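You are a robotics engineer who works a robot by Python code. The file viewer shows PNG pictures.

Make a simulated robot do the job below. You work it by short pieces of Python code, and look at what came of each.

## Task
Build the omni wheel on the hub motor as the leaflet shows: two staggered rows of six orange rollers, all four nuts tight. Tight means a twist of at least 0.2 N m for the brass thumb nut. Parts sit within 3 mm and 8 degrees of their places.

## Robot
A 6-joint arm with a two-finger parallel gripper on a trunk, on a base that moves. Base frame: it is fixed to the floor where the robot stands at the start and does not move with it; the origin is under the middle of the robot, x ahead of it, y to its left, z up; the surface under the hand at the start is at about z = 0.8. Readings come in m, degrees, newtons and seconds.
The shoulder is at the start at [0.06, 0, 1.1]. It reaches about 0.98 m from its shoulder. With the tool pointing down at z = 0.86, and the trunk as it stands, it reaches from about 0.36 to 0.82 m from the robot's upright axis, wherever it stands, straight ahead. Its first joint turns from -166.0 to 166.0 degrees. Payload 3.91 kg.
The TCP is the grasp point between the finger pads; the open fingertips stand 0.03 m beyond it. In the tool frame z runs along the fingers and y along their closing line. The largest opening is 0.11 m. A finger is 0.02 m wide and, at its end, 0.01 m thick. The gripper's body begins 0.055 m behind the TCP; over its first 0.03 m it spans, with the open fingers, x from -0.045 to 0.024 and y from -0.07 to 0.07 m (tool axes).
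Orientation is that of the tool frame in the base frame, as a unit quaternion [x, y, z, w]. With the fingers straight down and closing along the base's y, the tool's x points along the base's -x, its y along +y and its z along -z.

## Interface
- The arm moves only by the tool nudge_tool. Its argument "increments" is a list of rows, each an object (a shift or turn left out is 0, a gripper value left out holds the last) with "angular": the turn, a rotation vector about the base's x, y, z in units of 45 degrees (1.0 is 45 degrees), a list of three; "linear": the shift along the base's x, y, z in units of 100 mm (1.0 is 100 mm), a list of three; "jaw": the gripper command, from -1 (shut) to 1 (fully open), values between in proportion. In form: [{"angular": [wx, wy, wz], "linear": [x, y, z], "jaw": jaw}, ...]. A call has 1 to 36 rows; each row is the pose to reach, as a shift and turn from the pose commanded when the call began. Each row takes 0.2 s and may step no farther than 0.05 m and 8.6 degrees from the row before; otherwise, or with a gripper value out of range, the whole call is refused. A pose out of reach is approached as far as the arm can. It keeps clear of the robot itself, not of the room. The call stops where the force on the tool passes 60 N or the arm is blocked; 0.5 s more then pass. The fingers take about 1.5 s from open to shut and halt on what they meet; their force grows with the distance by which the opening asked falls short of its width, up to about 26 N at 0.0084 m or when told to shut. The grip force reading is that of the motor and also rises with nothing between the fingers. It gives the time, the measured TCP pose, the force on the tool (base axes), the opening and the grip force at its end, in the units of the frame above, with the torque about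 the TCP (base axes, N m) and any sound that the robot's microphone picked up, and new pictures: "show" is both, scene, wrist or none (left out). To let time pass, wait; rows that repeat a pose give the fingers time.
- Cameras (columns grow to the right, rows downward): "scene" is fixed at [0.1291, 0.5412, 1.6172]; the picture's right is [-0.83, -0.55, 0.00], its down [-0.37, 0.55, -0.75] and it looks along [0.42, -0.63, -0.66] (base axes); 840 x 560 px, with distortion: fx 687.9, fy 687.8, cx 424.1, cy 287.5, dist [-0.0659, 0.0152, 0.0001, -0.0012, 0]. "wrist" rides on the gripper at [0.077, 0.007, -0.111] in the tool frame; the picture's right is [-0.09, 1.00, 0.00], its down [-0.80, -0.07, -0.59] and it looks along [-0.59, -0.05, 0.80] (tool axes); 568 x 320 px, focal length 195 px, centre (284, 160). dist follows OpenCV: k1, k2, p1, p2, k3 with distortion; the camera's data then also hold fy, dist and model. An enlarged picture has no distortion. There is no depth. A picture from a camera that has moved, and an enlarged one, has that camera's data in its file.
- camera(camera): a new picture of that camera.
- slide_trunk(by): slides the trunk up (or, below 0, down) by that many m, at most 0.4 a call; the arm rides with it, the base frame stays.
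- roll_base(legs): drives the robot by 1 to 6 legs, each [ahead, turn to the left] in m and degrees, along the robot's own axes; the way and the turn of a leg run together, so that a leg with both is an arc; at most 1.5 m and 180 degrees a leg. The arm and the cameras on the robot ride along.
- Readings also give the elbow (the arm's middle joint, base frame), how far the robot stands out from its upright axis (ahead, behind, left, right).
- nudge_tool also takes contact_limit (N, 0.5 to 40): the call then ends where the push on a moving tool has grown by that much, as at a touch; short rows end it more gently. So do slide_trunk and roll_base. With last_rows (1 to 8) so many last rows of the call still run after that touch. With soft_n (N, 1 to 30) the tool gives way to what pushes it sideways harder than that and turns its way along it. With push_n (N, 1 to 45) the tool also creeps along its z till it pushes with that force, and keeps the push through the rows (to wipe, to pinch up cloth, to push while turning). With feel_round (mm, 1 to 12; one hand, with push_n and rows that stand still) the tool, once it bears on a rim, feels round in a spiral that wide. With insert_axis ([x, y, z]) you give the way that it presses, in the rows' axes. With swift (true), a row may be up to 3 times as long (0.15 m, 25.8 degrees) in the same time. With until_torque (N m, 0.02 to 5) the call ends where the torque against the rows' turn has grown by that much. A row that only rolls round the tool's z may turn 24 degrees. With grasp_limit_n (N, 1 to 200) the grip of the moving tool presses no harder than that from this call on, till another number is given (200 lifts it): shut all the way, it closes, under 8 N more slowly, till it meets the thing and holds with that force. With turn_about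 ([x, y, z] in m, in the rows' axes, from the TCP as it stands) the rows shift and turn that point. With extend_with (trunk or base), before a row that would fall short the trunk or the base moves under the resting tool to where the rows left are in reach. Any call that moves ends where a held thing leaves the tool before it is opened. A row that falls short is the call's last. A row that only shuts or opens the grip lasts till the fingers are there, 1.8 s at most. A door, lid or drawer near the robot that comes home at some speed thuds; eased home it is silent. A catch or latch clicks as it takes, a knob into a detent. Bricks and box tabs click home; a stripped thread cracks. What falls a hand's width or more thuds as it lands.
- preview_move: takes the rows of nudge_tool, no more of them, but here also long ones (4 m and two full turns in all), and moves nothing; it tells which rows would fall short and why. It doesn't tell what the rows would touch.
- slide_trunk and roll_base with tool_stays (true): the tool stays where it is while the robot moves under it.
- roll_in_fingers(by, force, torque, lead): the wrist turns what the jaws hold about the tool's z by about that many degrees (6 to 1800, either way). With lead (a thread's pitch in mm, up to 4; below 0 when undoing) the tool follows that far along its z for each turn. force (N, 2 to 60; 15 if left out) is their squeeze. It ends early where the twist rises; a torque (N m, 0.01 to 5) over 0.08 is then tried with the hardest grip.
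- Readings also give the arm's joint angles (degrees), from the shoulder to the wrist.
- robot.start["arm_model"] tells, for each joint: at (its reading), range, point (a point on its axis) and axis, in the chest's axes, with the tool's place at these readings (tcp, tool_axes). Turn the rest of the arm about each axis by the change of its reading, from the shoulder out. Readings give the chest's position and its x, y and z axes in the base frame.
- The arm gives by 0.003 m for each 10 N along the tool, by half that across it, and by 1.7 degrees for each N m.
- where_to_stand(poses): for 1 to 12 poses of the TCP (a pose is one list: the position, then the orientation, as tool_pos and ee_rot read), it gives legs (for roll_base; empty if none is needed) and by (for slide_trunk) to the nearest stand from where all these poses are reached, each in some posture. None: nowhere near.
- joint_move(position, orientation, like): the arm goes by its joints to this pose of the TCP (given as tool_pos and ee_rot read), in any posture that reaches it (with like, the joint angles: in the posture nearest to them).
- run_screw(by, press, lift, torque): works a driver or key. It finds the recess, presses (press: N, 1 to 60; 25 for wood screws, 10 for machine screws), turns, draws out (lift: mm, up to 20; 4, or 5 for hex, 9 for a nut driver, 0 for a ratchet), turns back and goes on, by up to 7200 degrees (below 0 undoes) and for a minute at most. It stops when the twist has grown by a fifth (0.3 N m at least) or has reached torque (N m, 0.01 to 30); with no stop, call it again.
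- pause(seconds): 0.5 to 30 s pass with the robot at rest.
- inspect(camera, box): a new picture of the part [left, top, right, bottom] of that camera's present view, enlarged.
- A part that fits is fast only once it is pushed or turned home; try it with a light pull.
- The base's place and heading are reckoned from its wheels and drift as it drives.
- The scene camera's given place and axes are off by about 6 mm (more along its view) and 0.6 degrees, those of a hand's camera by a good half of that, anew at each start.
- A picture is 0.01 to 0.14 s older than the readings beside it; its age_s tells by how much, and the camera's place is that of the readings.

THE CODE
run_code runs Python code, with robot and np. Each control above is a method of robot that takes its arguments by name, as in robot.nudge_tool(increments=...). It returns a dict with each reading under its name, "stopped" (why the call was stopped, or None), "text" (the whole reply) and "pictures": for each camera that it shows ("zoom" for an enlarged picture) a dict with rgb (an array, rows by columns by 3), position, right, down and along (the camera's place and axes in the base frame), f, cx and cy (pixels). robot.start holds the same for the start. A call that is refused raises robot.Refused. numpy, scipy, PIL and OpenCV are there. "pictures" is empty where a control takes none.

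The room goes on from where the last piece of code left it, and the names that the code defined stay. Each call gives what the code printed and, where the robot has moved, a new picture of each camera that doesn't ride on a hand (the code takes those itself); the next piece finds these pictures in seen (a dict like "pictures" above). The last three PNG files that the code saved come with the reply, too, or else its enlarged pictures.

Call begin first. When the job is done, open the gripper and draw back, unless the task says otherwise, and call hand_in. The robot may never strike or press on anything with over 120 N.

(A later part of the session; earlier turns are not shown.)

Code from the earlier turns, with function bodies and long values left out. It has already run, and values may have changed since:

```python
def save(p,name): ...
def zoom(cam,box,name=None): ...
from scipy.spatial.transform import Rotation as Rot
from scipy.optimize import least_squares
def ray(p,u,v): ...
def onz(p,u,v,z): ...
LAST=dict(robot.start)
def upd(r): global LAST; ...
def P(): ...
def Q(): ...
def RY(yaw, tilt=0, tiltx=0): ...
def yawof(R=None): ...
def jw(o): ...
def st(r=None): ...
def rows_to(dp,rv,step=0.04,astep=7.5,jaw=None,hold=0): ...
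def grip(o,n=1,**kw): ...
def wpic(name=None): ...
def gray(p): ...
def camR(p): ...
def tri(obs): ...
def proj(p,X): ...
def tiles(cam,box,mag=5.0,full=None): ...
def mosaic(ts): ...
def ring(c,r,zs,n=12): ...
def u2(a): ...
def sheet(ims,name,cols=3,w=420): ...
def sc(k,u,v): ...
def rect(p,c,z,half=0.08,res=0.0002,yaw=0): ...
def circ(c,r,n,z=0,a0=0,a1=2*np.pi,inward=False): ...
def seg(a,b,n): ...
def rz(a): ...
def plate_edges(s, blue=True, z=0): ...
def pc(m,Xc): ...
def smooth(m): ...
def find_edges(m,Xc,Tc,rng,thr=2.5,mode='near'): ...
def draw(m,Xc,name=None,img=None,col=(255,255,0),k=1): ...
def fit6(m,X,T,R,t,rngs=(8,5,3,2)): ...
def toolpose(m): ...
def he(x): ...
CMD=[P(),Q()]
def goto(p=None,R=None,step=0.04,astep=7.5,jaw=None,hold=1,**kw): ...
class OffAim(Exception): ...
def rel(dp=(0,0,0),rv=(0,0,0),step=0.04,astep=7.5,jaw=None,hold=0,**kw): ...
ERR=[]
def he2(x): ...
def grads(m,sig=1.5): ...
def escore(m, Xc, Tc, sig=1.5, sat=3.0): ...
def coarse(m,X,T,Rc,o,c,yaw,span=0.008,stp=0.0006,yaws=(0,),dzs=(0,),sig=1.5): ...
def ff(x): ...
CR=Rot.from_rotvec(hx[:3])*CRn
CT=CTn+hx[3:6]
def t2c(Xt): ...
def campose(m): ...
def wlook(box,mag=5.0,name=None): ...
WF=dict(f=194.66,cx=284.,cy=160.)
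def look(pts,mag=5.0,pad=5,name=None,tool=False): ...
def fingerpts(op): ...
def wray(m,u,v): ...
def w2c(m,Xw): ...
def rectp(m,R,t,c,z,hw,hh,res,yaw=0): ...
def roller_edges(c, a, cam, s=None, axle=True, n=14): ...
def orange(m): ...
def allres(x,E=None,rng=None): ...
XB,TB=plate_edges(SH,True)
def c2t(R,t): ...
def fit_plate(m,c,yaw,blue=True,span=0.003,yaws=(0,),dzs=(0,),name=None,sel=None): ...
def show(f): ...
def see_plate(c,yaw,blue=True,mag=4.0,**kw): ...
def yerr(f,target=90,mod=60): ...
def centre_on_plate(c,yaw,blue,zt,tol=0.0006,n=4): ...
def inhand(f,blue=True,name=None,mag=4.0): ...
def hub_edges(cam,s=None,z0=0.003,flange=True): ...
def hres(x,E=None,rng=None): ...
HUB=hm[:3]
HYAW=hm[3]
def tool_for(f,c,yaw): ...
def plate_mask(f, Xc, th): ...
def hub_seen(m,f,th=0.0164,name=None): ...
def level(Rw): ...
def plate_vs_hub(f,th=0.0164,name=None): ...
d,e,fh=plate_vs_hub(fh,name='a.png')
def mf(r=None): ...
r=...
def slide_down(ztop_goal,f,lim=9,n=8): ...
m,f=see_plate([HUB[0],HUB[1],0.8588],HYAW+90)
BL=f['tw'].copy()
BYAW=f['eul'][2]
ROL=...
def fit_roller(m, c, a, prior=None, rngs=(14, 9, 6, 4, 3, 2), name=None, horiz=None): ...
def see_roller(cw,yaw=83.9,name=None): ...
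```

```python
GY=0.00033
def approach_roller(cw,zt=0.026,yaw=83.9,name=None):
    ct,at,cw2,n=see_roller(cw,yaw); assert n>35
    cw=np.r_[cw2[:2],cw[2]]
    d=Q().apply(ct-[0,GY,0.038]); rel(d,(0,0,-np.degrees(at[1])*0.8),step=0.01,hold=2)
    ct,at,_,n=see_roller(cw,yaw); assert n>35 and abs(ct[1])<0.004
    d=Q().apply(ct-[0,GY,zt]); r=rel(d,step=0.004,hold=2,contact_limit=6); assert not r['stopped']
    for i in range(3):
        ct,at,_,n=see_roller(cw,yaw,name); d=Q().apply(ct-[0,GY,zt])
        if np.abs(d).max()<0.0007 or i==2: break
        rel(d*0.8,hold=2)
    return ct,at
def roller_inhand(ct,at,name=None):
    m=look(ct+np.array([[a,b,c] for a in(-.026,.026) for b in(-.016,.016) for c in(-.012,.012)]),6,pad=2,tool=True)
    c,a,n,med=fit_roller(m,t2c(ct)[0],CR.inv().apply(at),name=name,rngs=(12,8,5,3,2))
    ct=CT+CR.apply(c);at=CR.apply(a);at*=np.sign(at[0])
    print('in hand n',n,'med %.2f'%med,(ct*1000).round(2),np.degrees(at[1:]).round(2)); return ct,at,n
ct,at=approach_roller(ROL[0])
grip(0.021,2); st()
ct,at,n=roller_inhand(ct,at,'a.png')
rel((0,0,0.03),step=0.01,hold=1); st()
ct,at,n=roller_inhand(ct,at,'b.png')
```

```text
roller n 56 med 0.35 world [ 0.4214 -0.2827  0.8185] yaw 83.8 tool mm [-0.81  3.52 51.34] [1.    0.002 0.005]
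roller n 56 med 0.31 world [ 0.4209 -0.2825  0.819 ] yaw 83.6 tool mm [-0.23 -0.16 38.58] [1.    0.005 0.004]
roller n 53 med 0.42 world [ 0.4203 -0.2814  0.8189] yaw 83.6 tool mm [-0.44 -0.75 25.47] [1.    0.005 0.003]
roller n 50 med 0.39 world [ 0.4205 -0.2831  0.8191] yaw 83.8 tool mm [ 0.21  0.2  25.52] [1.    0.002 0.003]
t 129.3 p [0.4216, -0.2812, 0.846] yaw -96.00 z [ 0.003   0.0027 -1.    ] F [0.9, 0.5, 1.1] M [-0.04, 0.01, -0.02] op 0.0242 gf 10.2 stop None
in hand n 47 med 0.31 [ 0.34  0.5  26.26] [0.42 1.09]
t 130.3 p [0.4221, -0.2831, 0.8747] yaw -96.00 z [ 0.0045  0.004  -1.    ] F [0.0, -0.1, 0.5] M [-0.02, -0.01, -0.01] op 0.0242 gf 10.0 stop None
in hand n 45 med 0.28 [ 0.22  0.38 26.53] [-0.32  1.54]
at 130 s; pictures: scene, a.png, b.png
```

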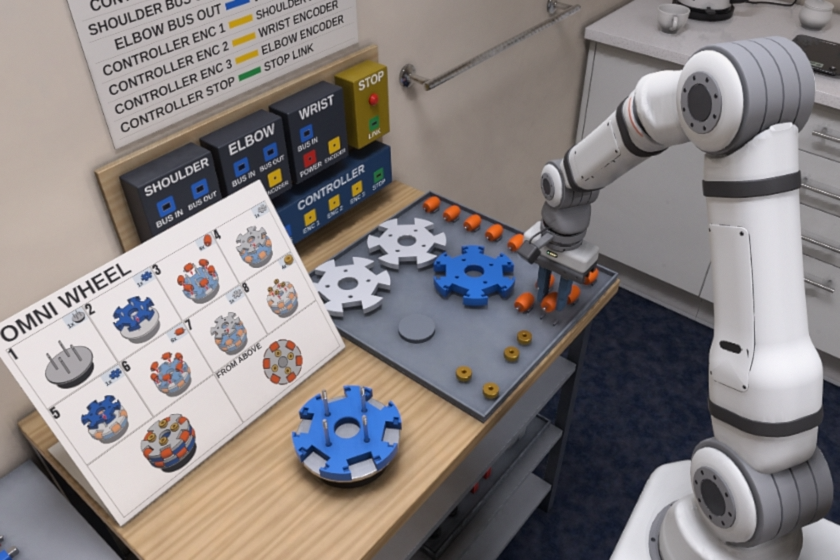

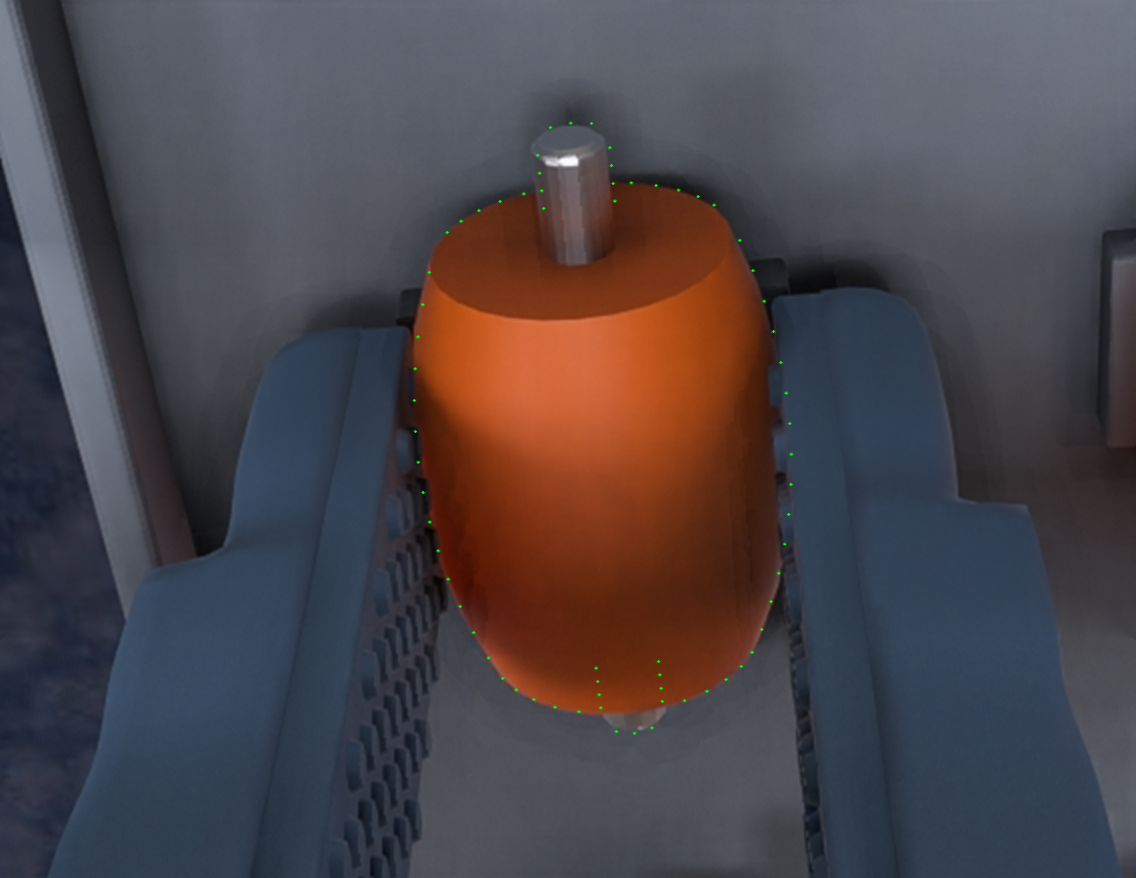

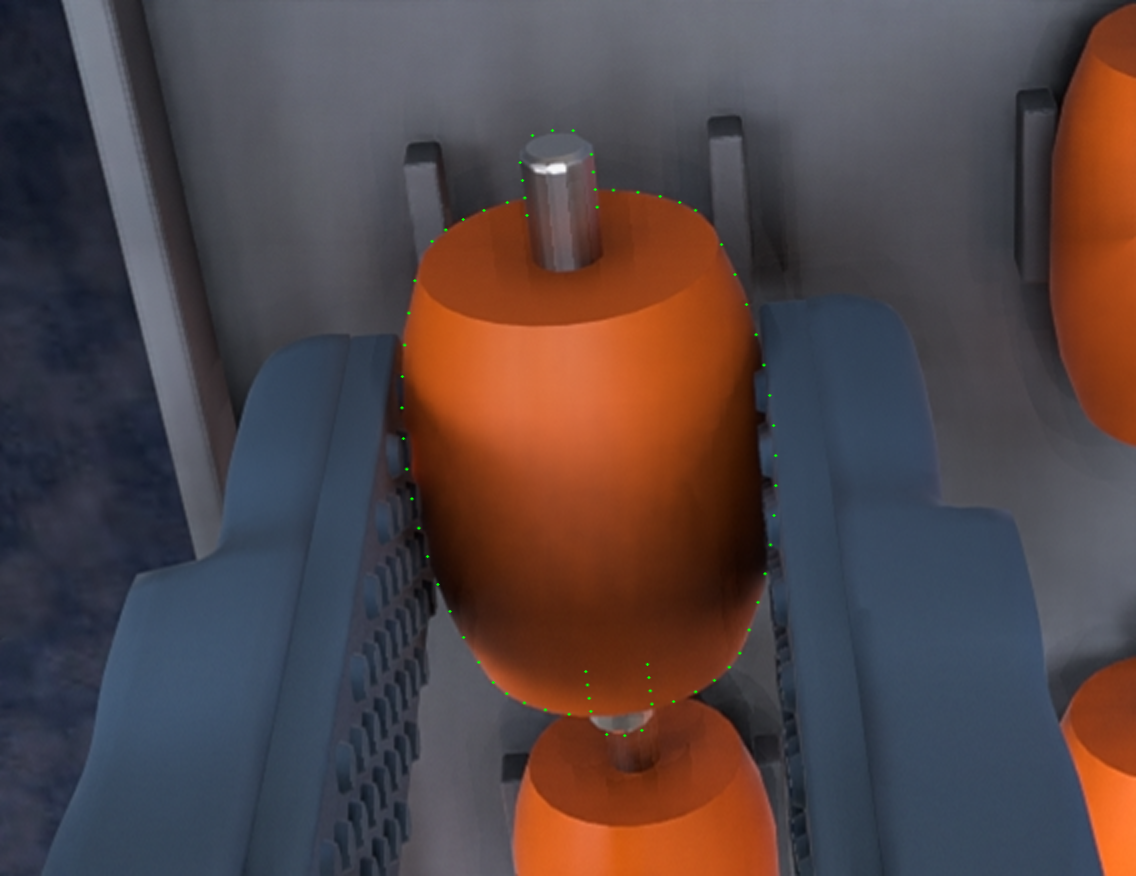

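```python
def roller_inhand(ct,at,name=None,zprior=None):
    m=look(ct+np.array([[a,b,c] for a in(-.026,.026) for b in(-.016,.016) for c in(-.012,.012)]),6,pad=2,tool=True)
    zc=CR.inv().apply([0,0,1]); zp=ct[2] if zprior is None else zprior
    c,a,n,med=fit_roller(m,t2c(ct)[0],CR.inv().apply(at),name=name,rngs=(12,8,5,3,2),prior=(zc,zp-CT[2],0.0004))
    ct=CT+CR.apply(c);at=CR.apply(a);at*=np.sign(at[0])
    print('in hand n',n,'med %.2f'%med,(ct*1000).round(2),np.degrees(at[1:]).round(2)); return ct,at,n
def pocket_pose(al,h,ct,out=0,tilt=22):
    psi=(al-90+90)%180-90
    R=Rot.from_rotvec(np.radians(tilt)*np.r_[u2(al+90),0])*RY(psi)
    c=BL+np.r_[(0.064+out)*u2(al),-0.003+h]
    return c-R.apply(ct),R
def pocket_err(al,ct,at,name=None):
    Xp=np.vstack([ring(BL,0.077,[BL[2]],24)]); Xt=Q().inv().apply(Xp-P()); uv=pc(WF,t2c(Xt))
    m=wlook([uv[:,0].min()-3,uv[:,1].min()-3,uv[:,0].max()+3,min(uv[:,1].max()+3,205)],4)
    f=fit_plate(m,BL,BYAW,span=0.003)
    k=round((al-f['eul'][2])/60); Rk=f['Rt']*rz(60*k)
    c=Rk.inv().apply(ct-f['tt'])-[0.064,0,-0.003]; a=Rk.inv().apply(at); a*=np.sign(a[1])
    print('  plate n',f['n'],'med %.2f'%f['med'],'roller rad,tan,h mm',(c*1000).round(2),'yaw %.2f pitch %.2f'%(np.degrees(-a[0]),np.degrees(a[2])),'F',mf().round(1))
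    if name: draw(m,np.vstack([f['R'].apply(XB)+f['t'],roller_edges(t2c(ct)[0],CR.inv().apply(at),np.zeros(3))[0]]),name)
    assert f['n']>110 and f['med']<0.45
    return c,a,Q()*Rk,m
ct,at,n=roller_inhand(ct,at,zprior=0.0258)
al=BYAW+180
p,R=pocket_pose(al,0.06,ct,out=0.02)
goto([0.45,-0.2,0.96]); goto(p+[0,-0.03,0.02],R); goto(p,R); st(); print(LAST['joint angles'])
goto(*pocket_pose(al,0.021,ct,out=0.004),step=0.01,hold=2); st()
ct,at,n=roller_inhand(ct,at,zprior=0.0258)
c,a,Rw,m=pocket_err(al,ct,at,'a.png')
zoom('scene',[300,340,460,480],'b.png')
```

```text
in hand n 43 med 0.30 [ 0.44  0.51 25.89] [ 0.02 -0.49]
t 135.5 p [0.534, 0.0198, 0.9377] yaw -4.28 z [ 0.0318  0.3758 -0.9262] F [0.7, -0.8, -0.8] M [0.01, 0.0, -0.02] op 0.0242 gf 10.2 stop None
[7.1, 19.4, 0.0, 111.9, 28.2, 53.1, -20.7]
t 137.2 p [0.5351, 0.0349, 0.8993] yaw -4.28 z [ 0.0318  0.3758 -0.9262] F [-0.8, 0.2, 0.6] M [0.03, 0.0, 0.01] op 0.0242 gf 10.3 stop None
in hand n 48 med 0.27 [ 0.5   0.47 25.91] [ 0.32 -2.09]
  plate n 262 med 0.14 roller rad,tan,h mm [ 2.43 -1.68 19.86] yaw 0.56 pitch -1.93 F [ 0.2  0.1 -0.7]
at 137 s; pictures: scene, a.png, b.png
```

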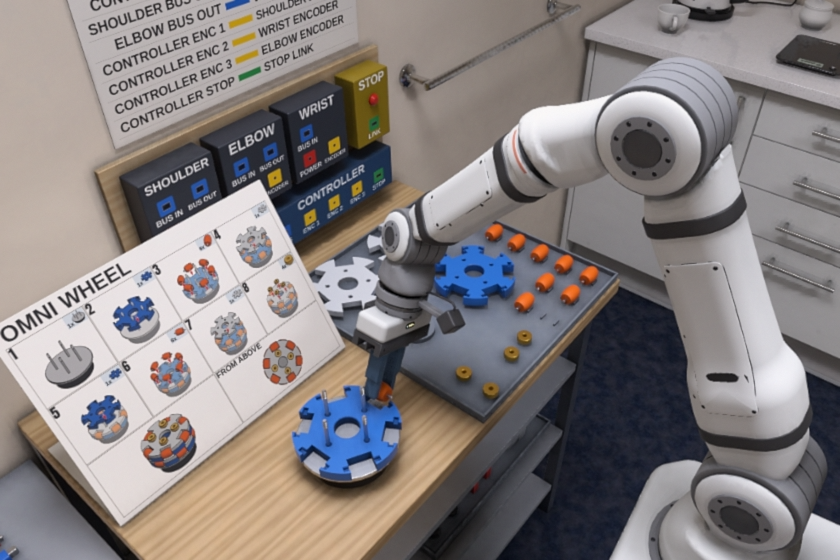

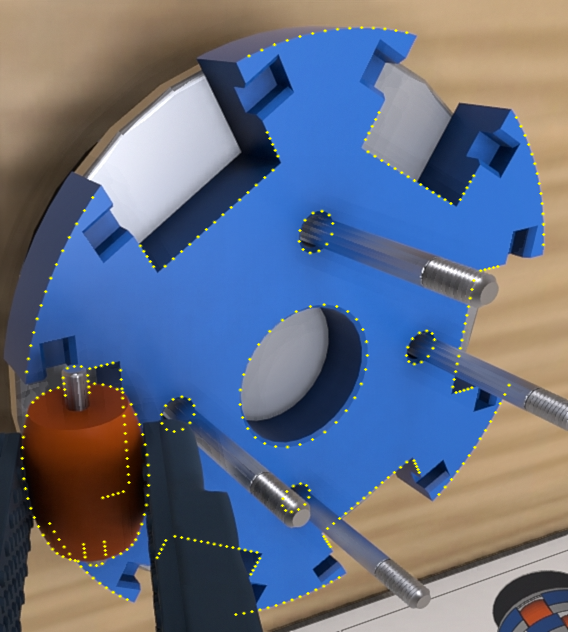

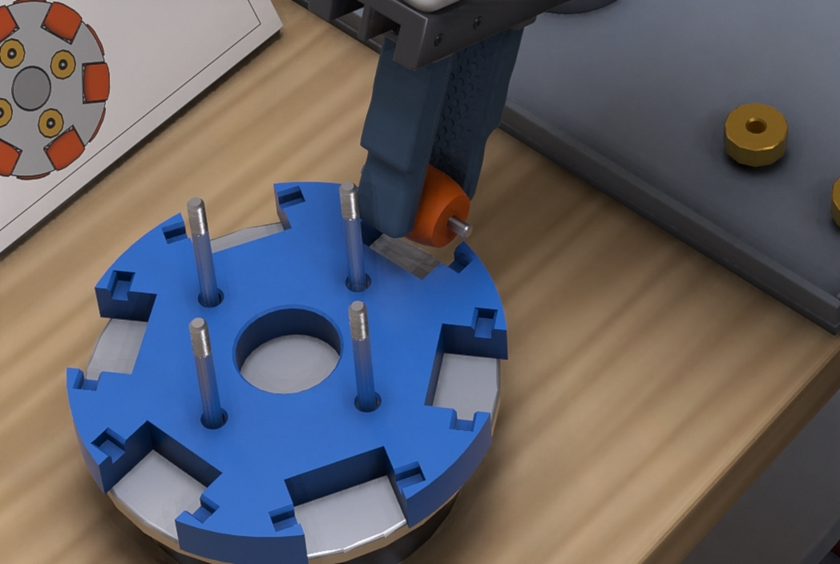

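```python
def roller_inhand(ct,at,name=None,zprior=None):
    m=look(ct+np.array([[a,b,c] for a in(-.026,.026) for b in(-.016,.016) for c in(-.012,.012)]),6,pad=2,tool=True)
    zc=CR.inv().apply([0,0,1]); zp=ct[2] if zprior is None else zprior
    c,a,n,med=fit_roller(m,t2c(ct)[0],CR.inv().apply(at),name=name,rngs=(12,8,5,3,2),prior=(zc,zp-CT[2],0.0004),horiz=(zc,0.004))
    ct=CT+CR.apply(c);at=CR.apply(a);at*=np.sign(at[0])
    print('in hand n',n,'med %.2f'%med,(ct*1000).round(2),np.degrees(at[1:]).round(2)); return ct,at,n
def servo_pocket(al,ct,at,goal,tol,n=5,name=None,state=None):
    goal=np.array(goal)
    c,a,Rw,m=pocket_err(al,ct,at,name) if state is None else state
    for i in range(n):
        e=goal-c
        if (np.abs(e)<tol).all(): break
        g=1.0 if i==0 else 0.8
        ya=np.degrees(a[0]); ya=ya*0.7 if abs(ya)>0.9 else 0
        r=rel(Rw.apply(e*g),(0,0,ya),step=0.002,hold=2,contact_limit=4)
        c,a,Rw,m=pocket_err(al,ct,at,name)
        if r['stopped']: print('  touch'); break
    return c,a,Rw,m
ct,at,n=roller_inhand(ct,at,zprior=0.0258)
S=servo_pocket(al,ct,at,(0.001,0,0.016),(0.0008,0.0004,0.0015))
S=servo_pocket(al,ct,at,(0.0004,0,0.008),(0.0006,0.0005,0.001),state=S)
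ct,at,n=roller_inhand(ct,at,'a.png',zprior=0.0258)
zoom('scene',[340,365,420,425],'b.png')
```

```text
in hand n 48 med 0.38 [ 0.37  0.44 26.29] [ 0.21 -0.04]
  plate n 261 med 0.14 roller rad,tan,h mm [ 2.33 -1.55 19.5 ] yaw -0.12 pitch 0.01 F [ 0.2  0.1 -0.7]
  plate n 262 med 0.16 roller rad,tan,h mm [ 1.070e+00 -1.000e-02  1.535e+01] yaw -0.12 pitch 0.00 F [0.1 0.3 0.1]
  plate n 268 med 0.14 roller rad,tan,h mm [0.94 0.61 8.63] yaw -0.11 pitch 0.02 F [-0.3  0.3 -0.4]
  plate n 260 med 0.15 roller rad,tan,h mm [0.96 0.65 8.66] yaw -0.12 pitch 0.03 F [ 0.6  0.3 -0.4]
  plate n 264 med 0.16 roller rad,tan,h mm [ 0.14 -0.27  7.57] yaw -0.13 pitch 0.03 F [-0.2  0.3 -0.2]
in hand n 41 med 0.41 [ 0.55  0.48 26.06] [ 0.09 -0.02]
at 141 s; pictures: scene, a.png, b.png
```

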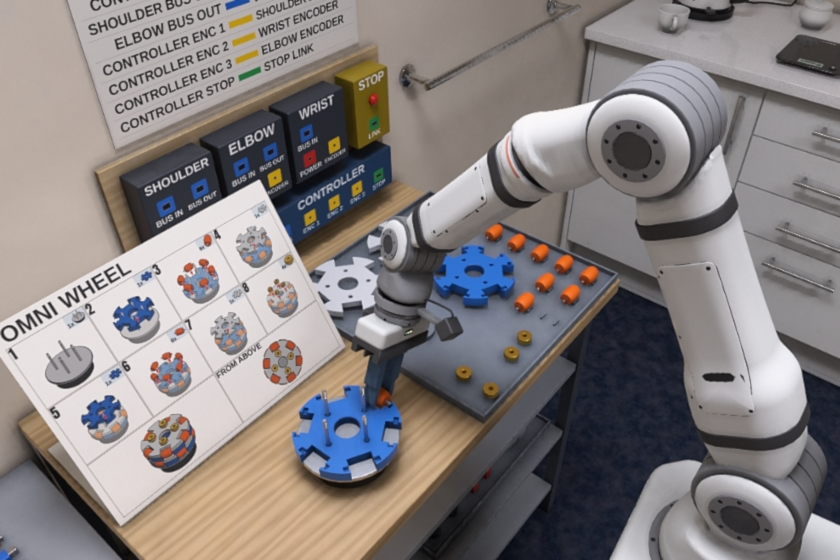

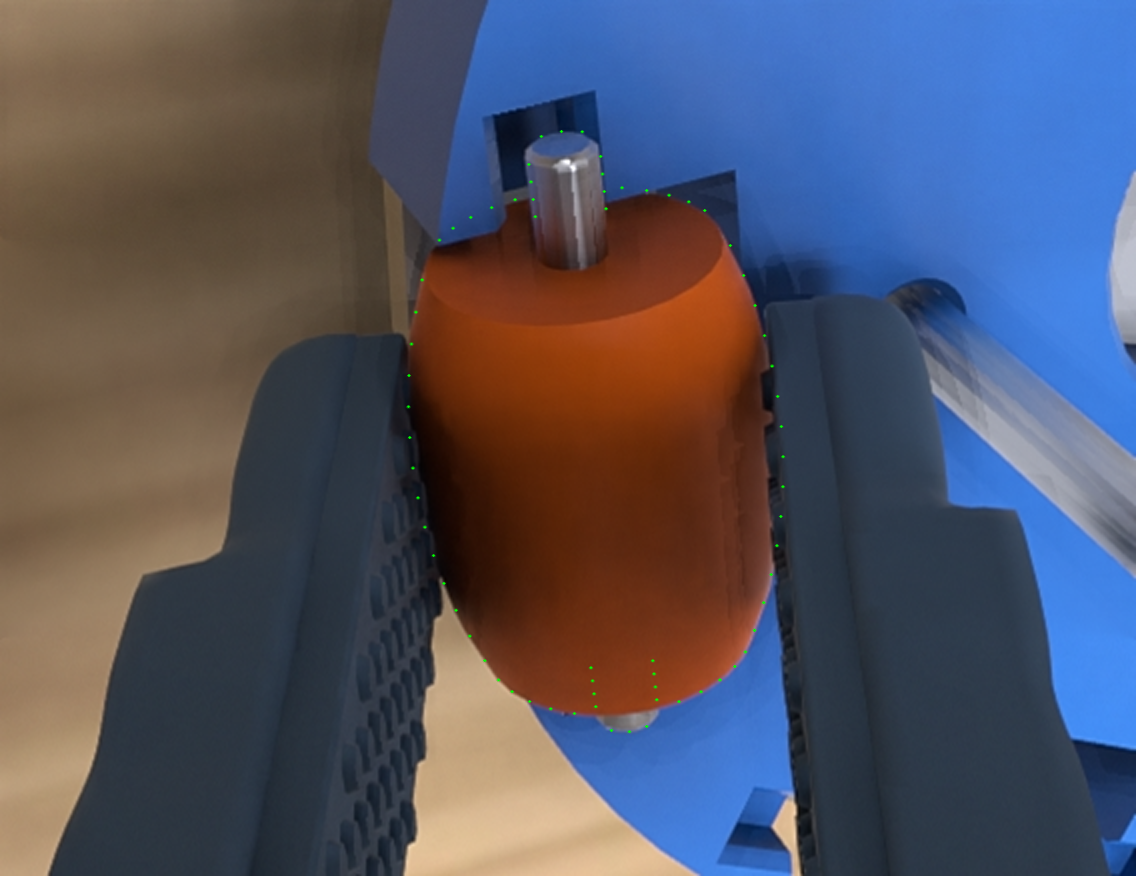

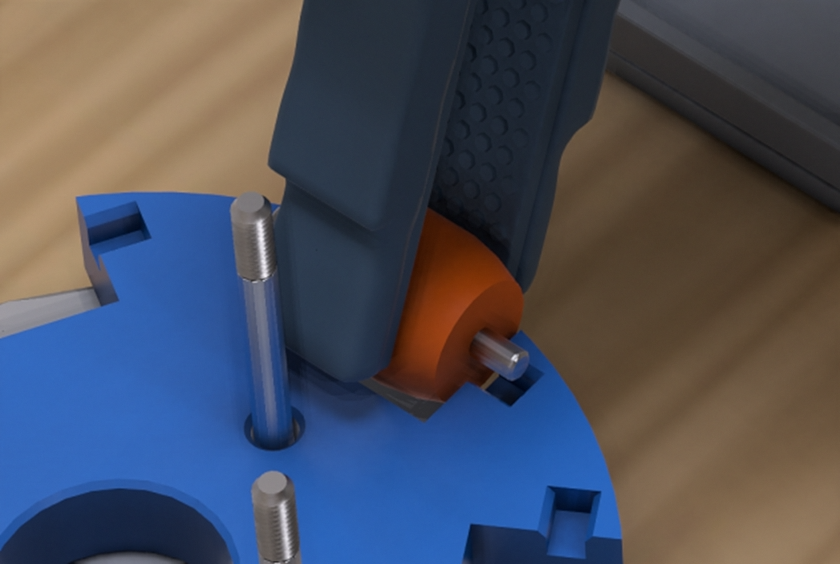

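```python
S=servo_pocket(al,ct,at,(0.0002,0,0.002),(0.0006,0.0007,0.0006),state=S,n=3); st()
zoom('scene',[340,365,420,425],'a.png')
grip(0.0295,2); st()
m=look(ct+np.array([[a,b,c] for a in(-.026,.026) for b in(-.016,.016) for c in(-.012,.012)]),6,pad=2,tool=True,name='b.png')
zoom('scene',[340,365,420,425],'c.png')
```

```text
plate n 276 med 0.16 roller rad,tan,h mm [0.5  0.37 2.2 ] yaw -0.06 pitch 0.08 F [-0.7  0.8  0.8]
t 142.6 p [0.5376, 0.0371, 0.8814] yaw -4.30 z [ 0.0299  0.3759 -0.9262] F [0.4, 0.5, -0.5] M [-0.01, -0.02, -0.03] op 0.0242 gf 9.8 stop None
t 143.6 p [0.5377, 0.0372, 0.8811] yaw -4.30 z [ 0.0299  0.3759 -0.9262] F [0.1, 0.4, -0.3] M [0.01, 0.0, -0.02] op 0.0288 gf 0.0 stop None
at 144 s; pictures: scene, a.png, b.png, c.png
```

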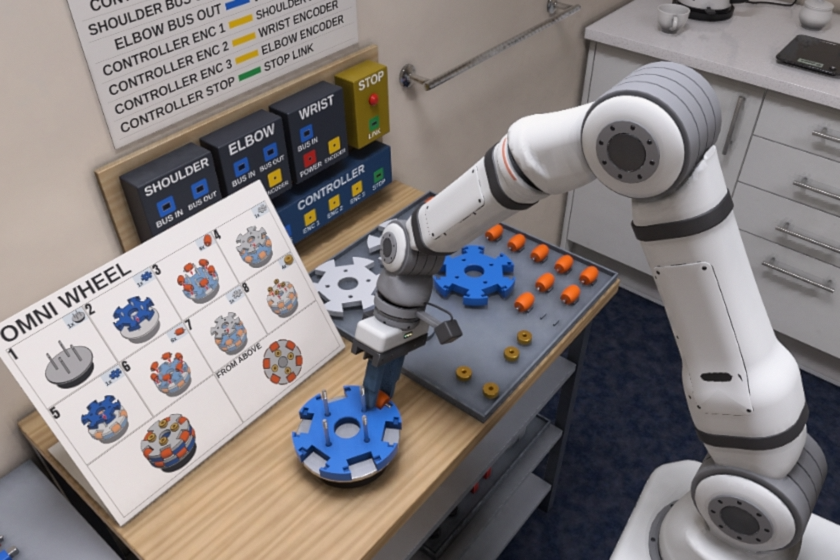

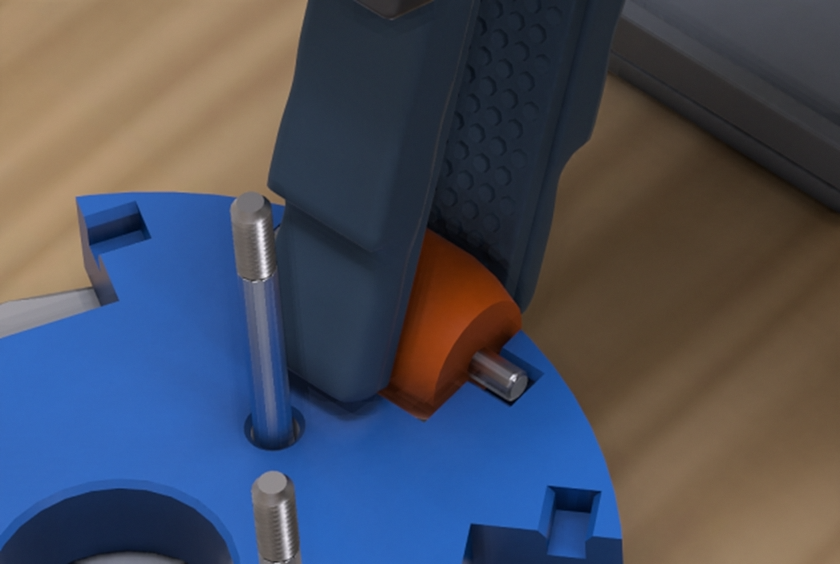

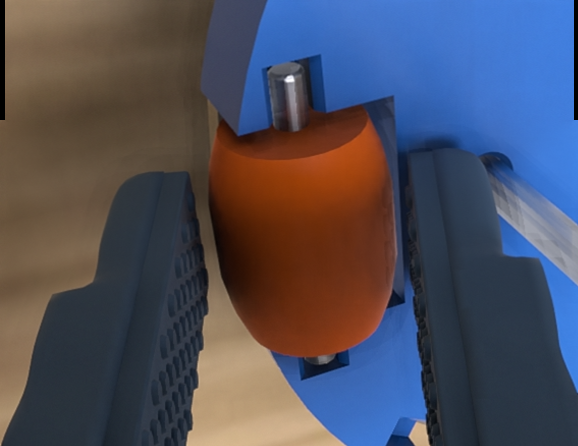

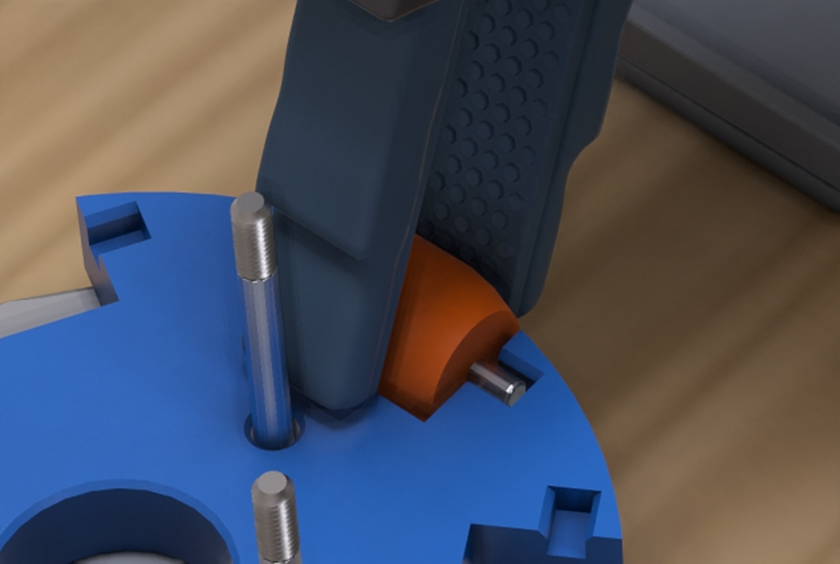

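```python
def seat_check(m,f,als):
    out=[]
    for al in als:
        k=round((al-f['eul'][2])/60); Rk=f['R']*rz(60*k); up=Rk.apply([0,0,1])
        c0=Rk.apply([0.064,0,-0.003])+f['t']
        c,a,n,med=fit_roller(m,c0,Rk.apply([0,1,0]),rngs=(8,5,3,2))
        e=Rk.inv().apply(c-c0);aa=Rk.inv().apply(a)
        print('  seat al %.0f n %d med %.2f'%(al%360,n,med),(e*1000).round(1),np.degrees(aa[[0,2]]).round(1)); out.append(e)
    return out
def retreat(al,name=None):
    r=rel(-0.024*Q().apply([0,0,1]),step=0.004,contact_limit=5); assert not r['stopped']
    rel((0,0,0.012),hold=1)
    m=look(ring(BL+np.r_[0.064*u2(al),0],0.035,[BL[2]-.005,BL[2]+0.01]),6,name=name)
    rel((0,0,0.975-P()[2]))
    return m
def pick_roller(i,yaw=-96.1,name=None):
    cw=ROL[i]
    goto([cw[0],cw[1],0.96],RY(yaw),jaw=jw(0.038))
    goto(cw+[0,0,0.052],hold=2,step=0.025)
    ct,at=approach_roller(cw); zp=ct[2]+0.0003
    grip(0.021,2); st(); assert 0.0225<LAST['opening']<0.027
    rel((0,0,0.03),step=0.01,hold=1)
    ct,at,n=roller_inhand(ct,at,name,zprior=zp); assert n>30
    goto([cw[0],cw[1],0.965])
    return ct,at,zp
m1=retreat(al,'a.png')
ct,at,zp=pick_roller(1,name='b.png'); st()
```

```text
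numpy/_core/fromnumeric.py:3860: RuntimeWarning: Mean of empty slice.
  return _methods._mean(a, axis=axis, dtype=dtype,
numpy/_core/_methods.py:144: RuntimeWarning: invalid value encountered in scalar divide
  ret = ret.dtype.type(ret / rcount)
roller n 0 med nan world [ 0.4729 -0.2867  0.8185] yaw 83.9 tool mm [-0.24  1.89 50.67] [1.    0.004 0.001]
Traceback (most recent call last):
  File "code38", line 28, in <module>
    ct,at,zp=pick_roller(1,name='b.png'); st()
             ~~~~~~~~~~~^^^^^^^^^^^^^^^^
  File "code38", line 21, in pick_roller
    ct,at=approach_roller(cw); zp=ct[2]+0.0003
          ~~~~~~~~~~~~~~~^^^^
  File "code34", line 4, in approach_roller
    ct,at,cw2,n=see_roller(cw,yaw); assert n>35
                                           ^^^^
AssertionError
at 151 s; pictures: scene, a.png
```

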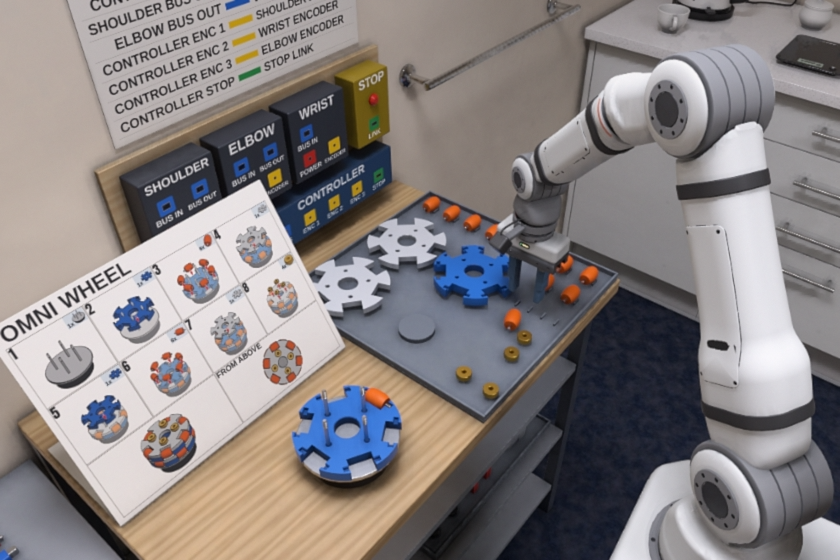

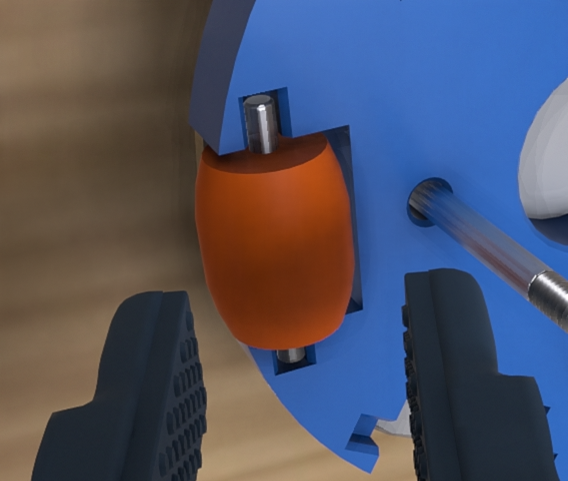

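```python
print(LAST['text']); print(np.round(ERR[-4:],4))
zoom('scene',[470,250,600,350],'a.png')
m=wlook([150,0,420,200],3,'b.png')
```

```text
time: 151.3
tool_pos: [0.4709, -0.2864, 0.8699]
ee_rot: [0.742, 0.67, 0.002, 0.001]
ft_force: [0.2, 0.3, -0.2]
mean force: [-0.19, -0.06, -0.5]
moment: [-0.02, 0.02, 0.0]
opening: 0.0383
grasp_force: 0.1
joint angles: [35.0, 27.6, 0.0, 109.0, 0.3, 43.1, 60.6]
elbow: [0.2384, -0.1268, 1.3177]
joints allow a turn about the tool's z of: [110.0, -230.0]
trunk travel left (down, up): [-0.404, 0.206]
robot x, y, heading: [0.0008, 0.0025, 0.1]
stands out: [0.53, 0.26, 0.263, 0.345]
chest position: [0.0002, -0.0006, 0.9791]
chest axes: [[1.0, 0.0, 0.0], [0.0, 1.0, 0.0], [0.0, 0.0, 1.0]]
[[-1.700e-03  4.000e-04 -0.000e+00  1.448e-01 -7.470e-02 -1.700e-03]
 [-1.300e-03  2.000e-04 -0.000e+00  1.440e-01 -9.650e-02  1.106e-01]
 [-2.600e-03 -1.000e-04 -8.000e-04  6.800e-02 -2.471e-01  1.000e-01]
 [-2.000e-03  3.000e-04 -6.000e-04  6.800e-02 -2.471e-01  2.619e-01]]
at 151 s; pictures: a.png, b.png
```

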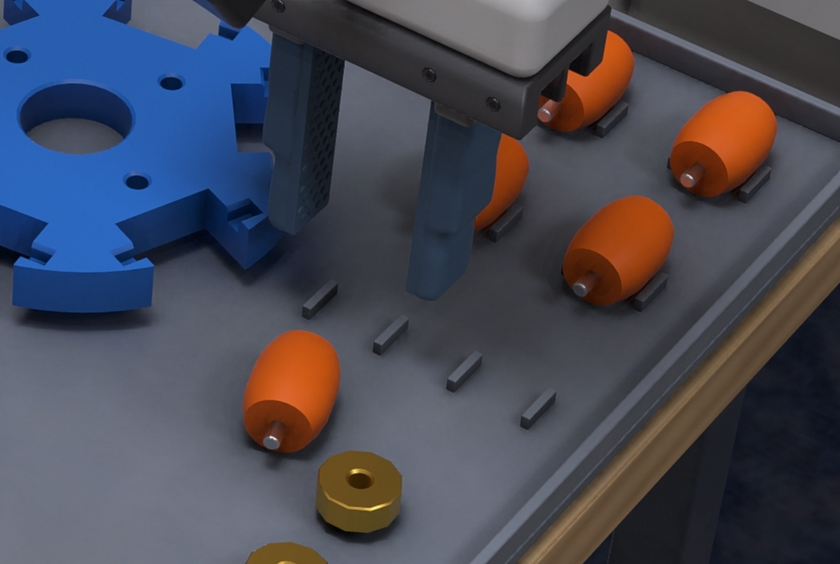

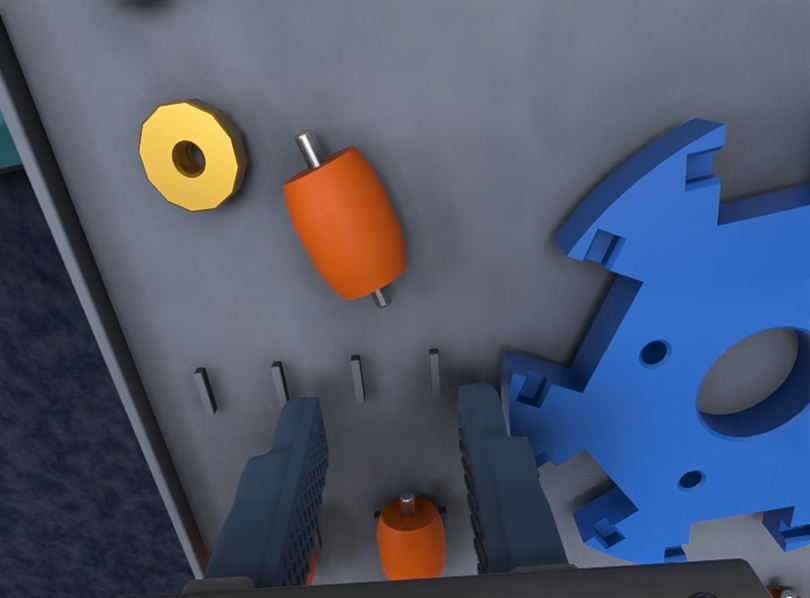

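```python
def wonz(m,u,v,z):
    o,d=wray(m,u,v); return o+d*(z-o[2])/d[2]
c=wonz(m,345,222,0.8185); a=wonz(m,306,136,0.8185)-wonz(m,383,303,0.8185); ya=np.degrees(np.arctan2(a[1],a[0])); print(c,ya)
nut=wonz(m,188,158,0.816); print(nut, rz(-ya).apply(nut-c))
ct,at,cw,n=see_roller(c,ya,'a.png')
print('b2 lobe',rz(-ya).apply(wonz(m,568,258,0.832)-c))
```

```text
[ 0.46872829 -0.23522441  0.8185    ] 102.5629829356364
[ 0.4324532  -0.21296732  0.816     ] [ 0.02961449  0.03056538 -0.0025    ]
roller n 52 med 0.19 world [ 0.4691 -0.2361  0.8193] yaw 103.6 tool mm [49.73 -7.02 49.9 ] [ 0.943 -0.334 -0.001]
b2 lobe [-0.02849109 -0.05108732  0.0135    ]
at 151 s; pictures: a.png
```

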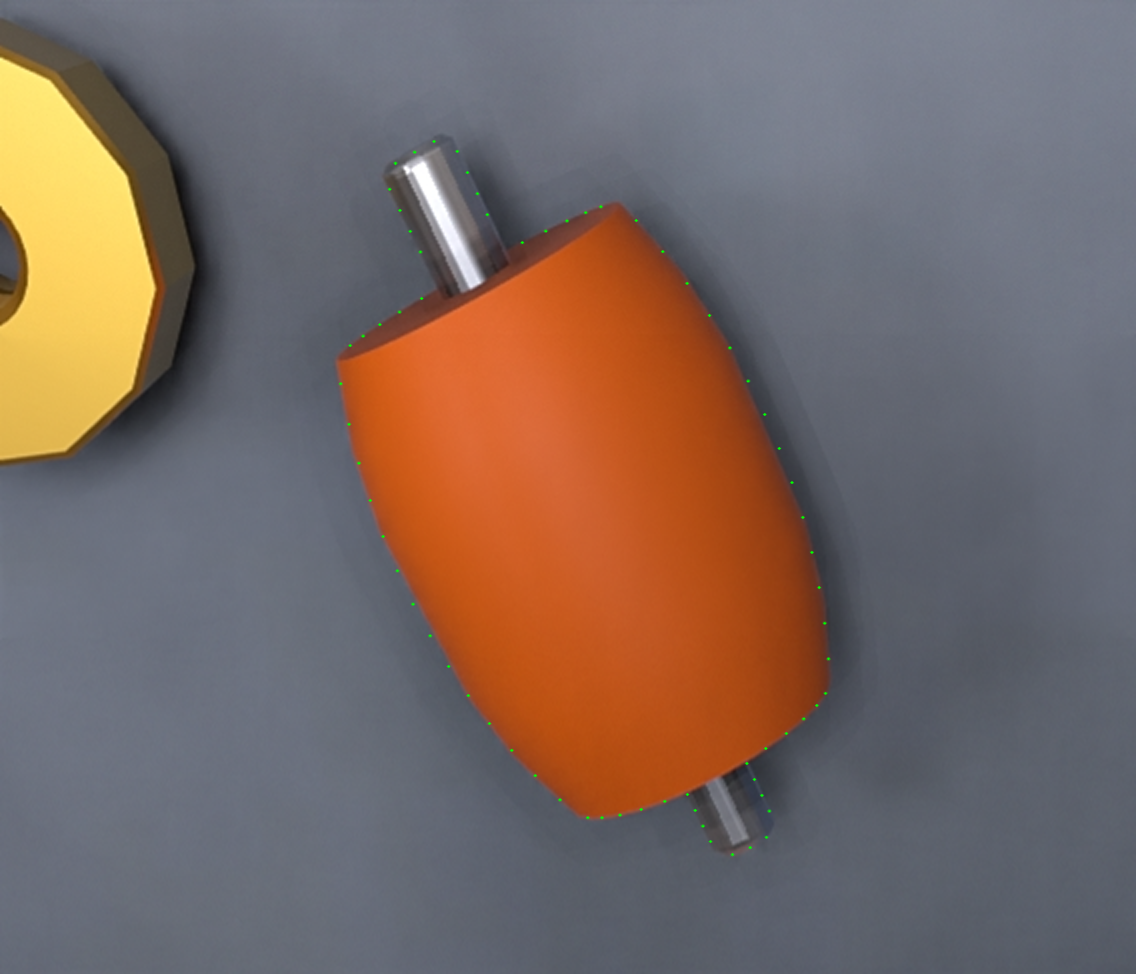

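```python
ROL[1]=np.array([0.4691,-0.2361,0.8185]); RYAW=[83.9]*12; RYAW[1]=103.6
def pick_roller(i,name=None,flip=False):
    cw=ROL[i]; yaw=RYAW[i]-(0 if flip else 180)
    goto([cw[0],cw[1],max(0.90,min(0.96,CMD[0][2]))],RY(yaw),jaw=jw(0.038))
    goto(cw+[0,0,0.054],hold=2,step=0.025)
    ct,at=approach_roller(cw,yaw=RYAW[i]); zp=ct[2]+0.0003
    grip(0.021,2); st(); assert 0.0225<LAST['opening']<0.027
    rel((0,0,0.03),step=0.01,hold=1)
    ct,at,n=roller_inhand(ct,at,name,zprior=zp); assert n>30
    goto([cw[0],cw[1],0.975])
    return ct,at,zp
def to_pocket(al,ct,at,zp,name=None):
    p,R=pocket_pose(al,0.06,ct,out=0.02)
    goto([p[0],p[1],0.985],R); goto(*pocket_pose(al,0.045,ct,out=0.012),step=0.025); print(LAST['joint angles'])
    r=goto(*pocket_pose(al,0.022,ct,out=0.005),step=0.01,hold=2); st()
    ct,at,n=roller_inhand(ct,at,zprior=zp); assert n>30
    S=pocket_err(al,ct,at,name)
    return ct,at,S
ct,at,zp=pick_roller(1,'a.png')
al=BYAW+120
ct,at,S=to_pocket(al,ct,at,zp,'b.png')
```

```text
roller n 60 med 0.37 world [ 0.4686 -0.2366  0.8183] yaw 103.9 tool mm [-0.34  2.06 52.94] [ 1.    -0.003 -0.002]
roller n 58 med 0.37 world [ 0.4692 -0.2365  0.8192] yaw 103.7 tool mm [-1.22 -0.17 38.47] [ 1.     0.    -0.003]
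roller n 56 med 0.38 world [ 0.4695 -0.2354  0.8188] yaw 103.8 tool mm [ 0.5  -0.03 26.02] [ 1.    -0.001 -0.003]
t 156.6 p [0.4693, -0.2352, 0.8444] yaw -76.19 z [ 7.2e-03 -6.0e-04 -1.0e+00] F [-0.1, -0.2, 0.5] M [0.0, 0.02, 0.01] op 0.0242 gf 9.5 stop None
in hand n 42 med 0.20 [ 0.21  0.42 26.37] [ 0.04 -0.01]
[-7.1, 4.9, 0.0, 135.5, 20.7, 19.7, 53.1]
t 163.3 p [0.4708, 0.0779, 0.8996] yaw -64.27 z [ 0.3362  0.1623 -0.9277] F [-0.1, 0.1, 0.2] M [-0.02, 0.0, -0.01] op 0.0242 gf 10.4 stop None
in hand n 43 med 0.21 [ 0.16  0.41 26.44] [ 0.25 -0.01]
  plate n 256 med 0.16 roller rad,tan,h mm [ 5.44 -0.93 20.58] yaw -0.09 pitch -0.08 F [ 0.   0.1 -0.2]
at 163 s; pictures: scene, a.png, b.png
```

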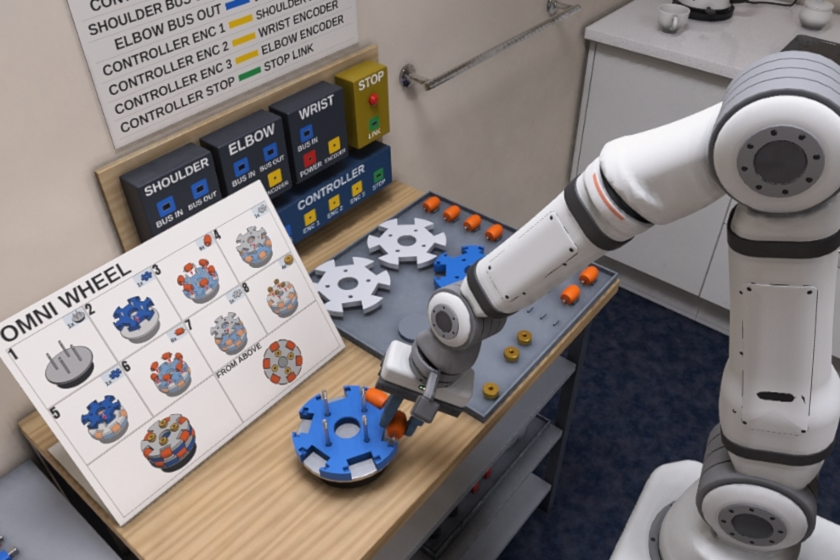

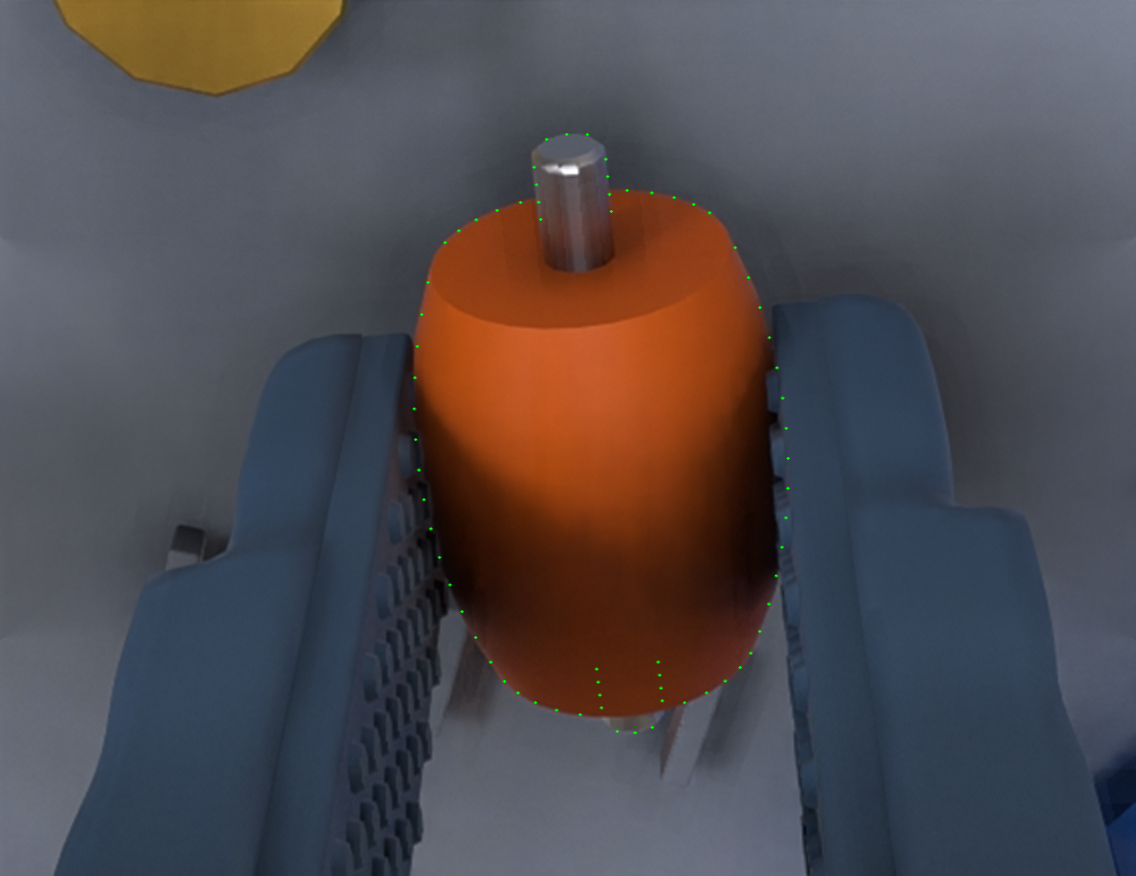

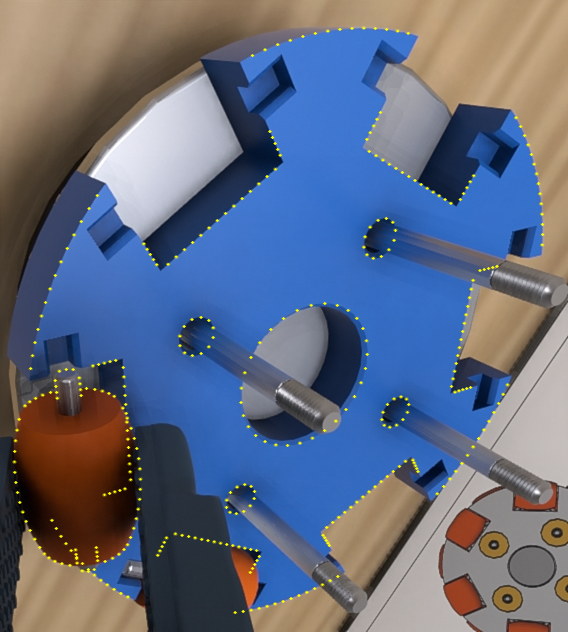

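```python
def insert(al,ct,at,S,op=0.031,name=None):
    S=servo_pocket(al,ct,at,(0.001,0,0.016),(0.0009,0.0005,0.0018),state=S); assert abs(S[0][1])<0.0007 and abs(S[0][0]-.001)<0.0015
    S=servo_pocket(al,ct,at,(0.0004,0,0.008),(0.0006,0.0007,0.0013),state=S); assert S[0][2]<0.0098 and abs(S[0][0])<0.0012
    S=servo_pocket(al,ct,at,(0.0002,0,0.0021),(0.0007,0.0009,0.0007),state=S,n=3); assert S[0][2]<0.0036 and abs(S[0][0])<0.0011
    c2,a2,n=roller_inhand(ct,at); assert np.linalg.norm(c2-ct)<0.0015
    grip(op,2); st()
    return retreat(al,name)
m2=insert(al,ct,at,S,name='a.png')
```

```text
plate n 255 med 0.15 roller rad,tan,h mm [ 0.99 -0.11 16.79] yaw -0.08 pitch -0.09 F [ 0.4  0.1 -0.4]
  plate n 262 med 0.16 roller rad,tan,h mm [ 0.61 -0.09  7.98] yaw -0.11 pitch -0.06 F [-0.2  0.2 -0.2]
  plate n 272 med 0.17 roller rad,tan,h mm [ 0.34 -0.15  2.38] yaw -0.11 pitch -0.07 F [-0.1 -0.3 -0.1]
in hand n 35 med 0.33 [ 0.24  0.43 26.27] [-0.08  0.01]
t 168.4 p [0.4744, 0.0794, 0.8805] yaw -64.27 z [ 0.3362  0.1623 -0.9277] F [-1.2, 0.6, 0.2] M [0.04, 0.0, 0.0] op 0.0313 gf 0.0 stop None
at 172 s; pictures: scene, a.png
```

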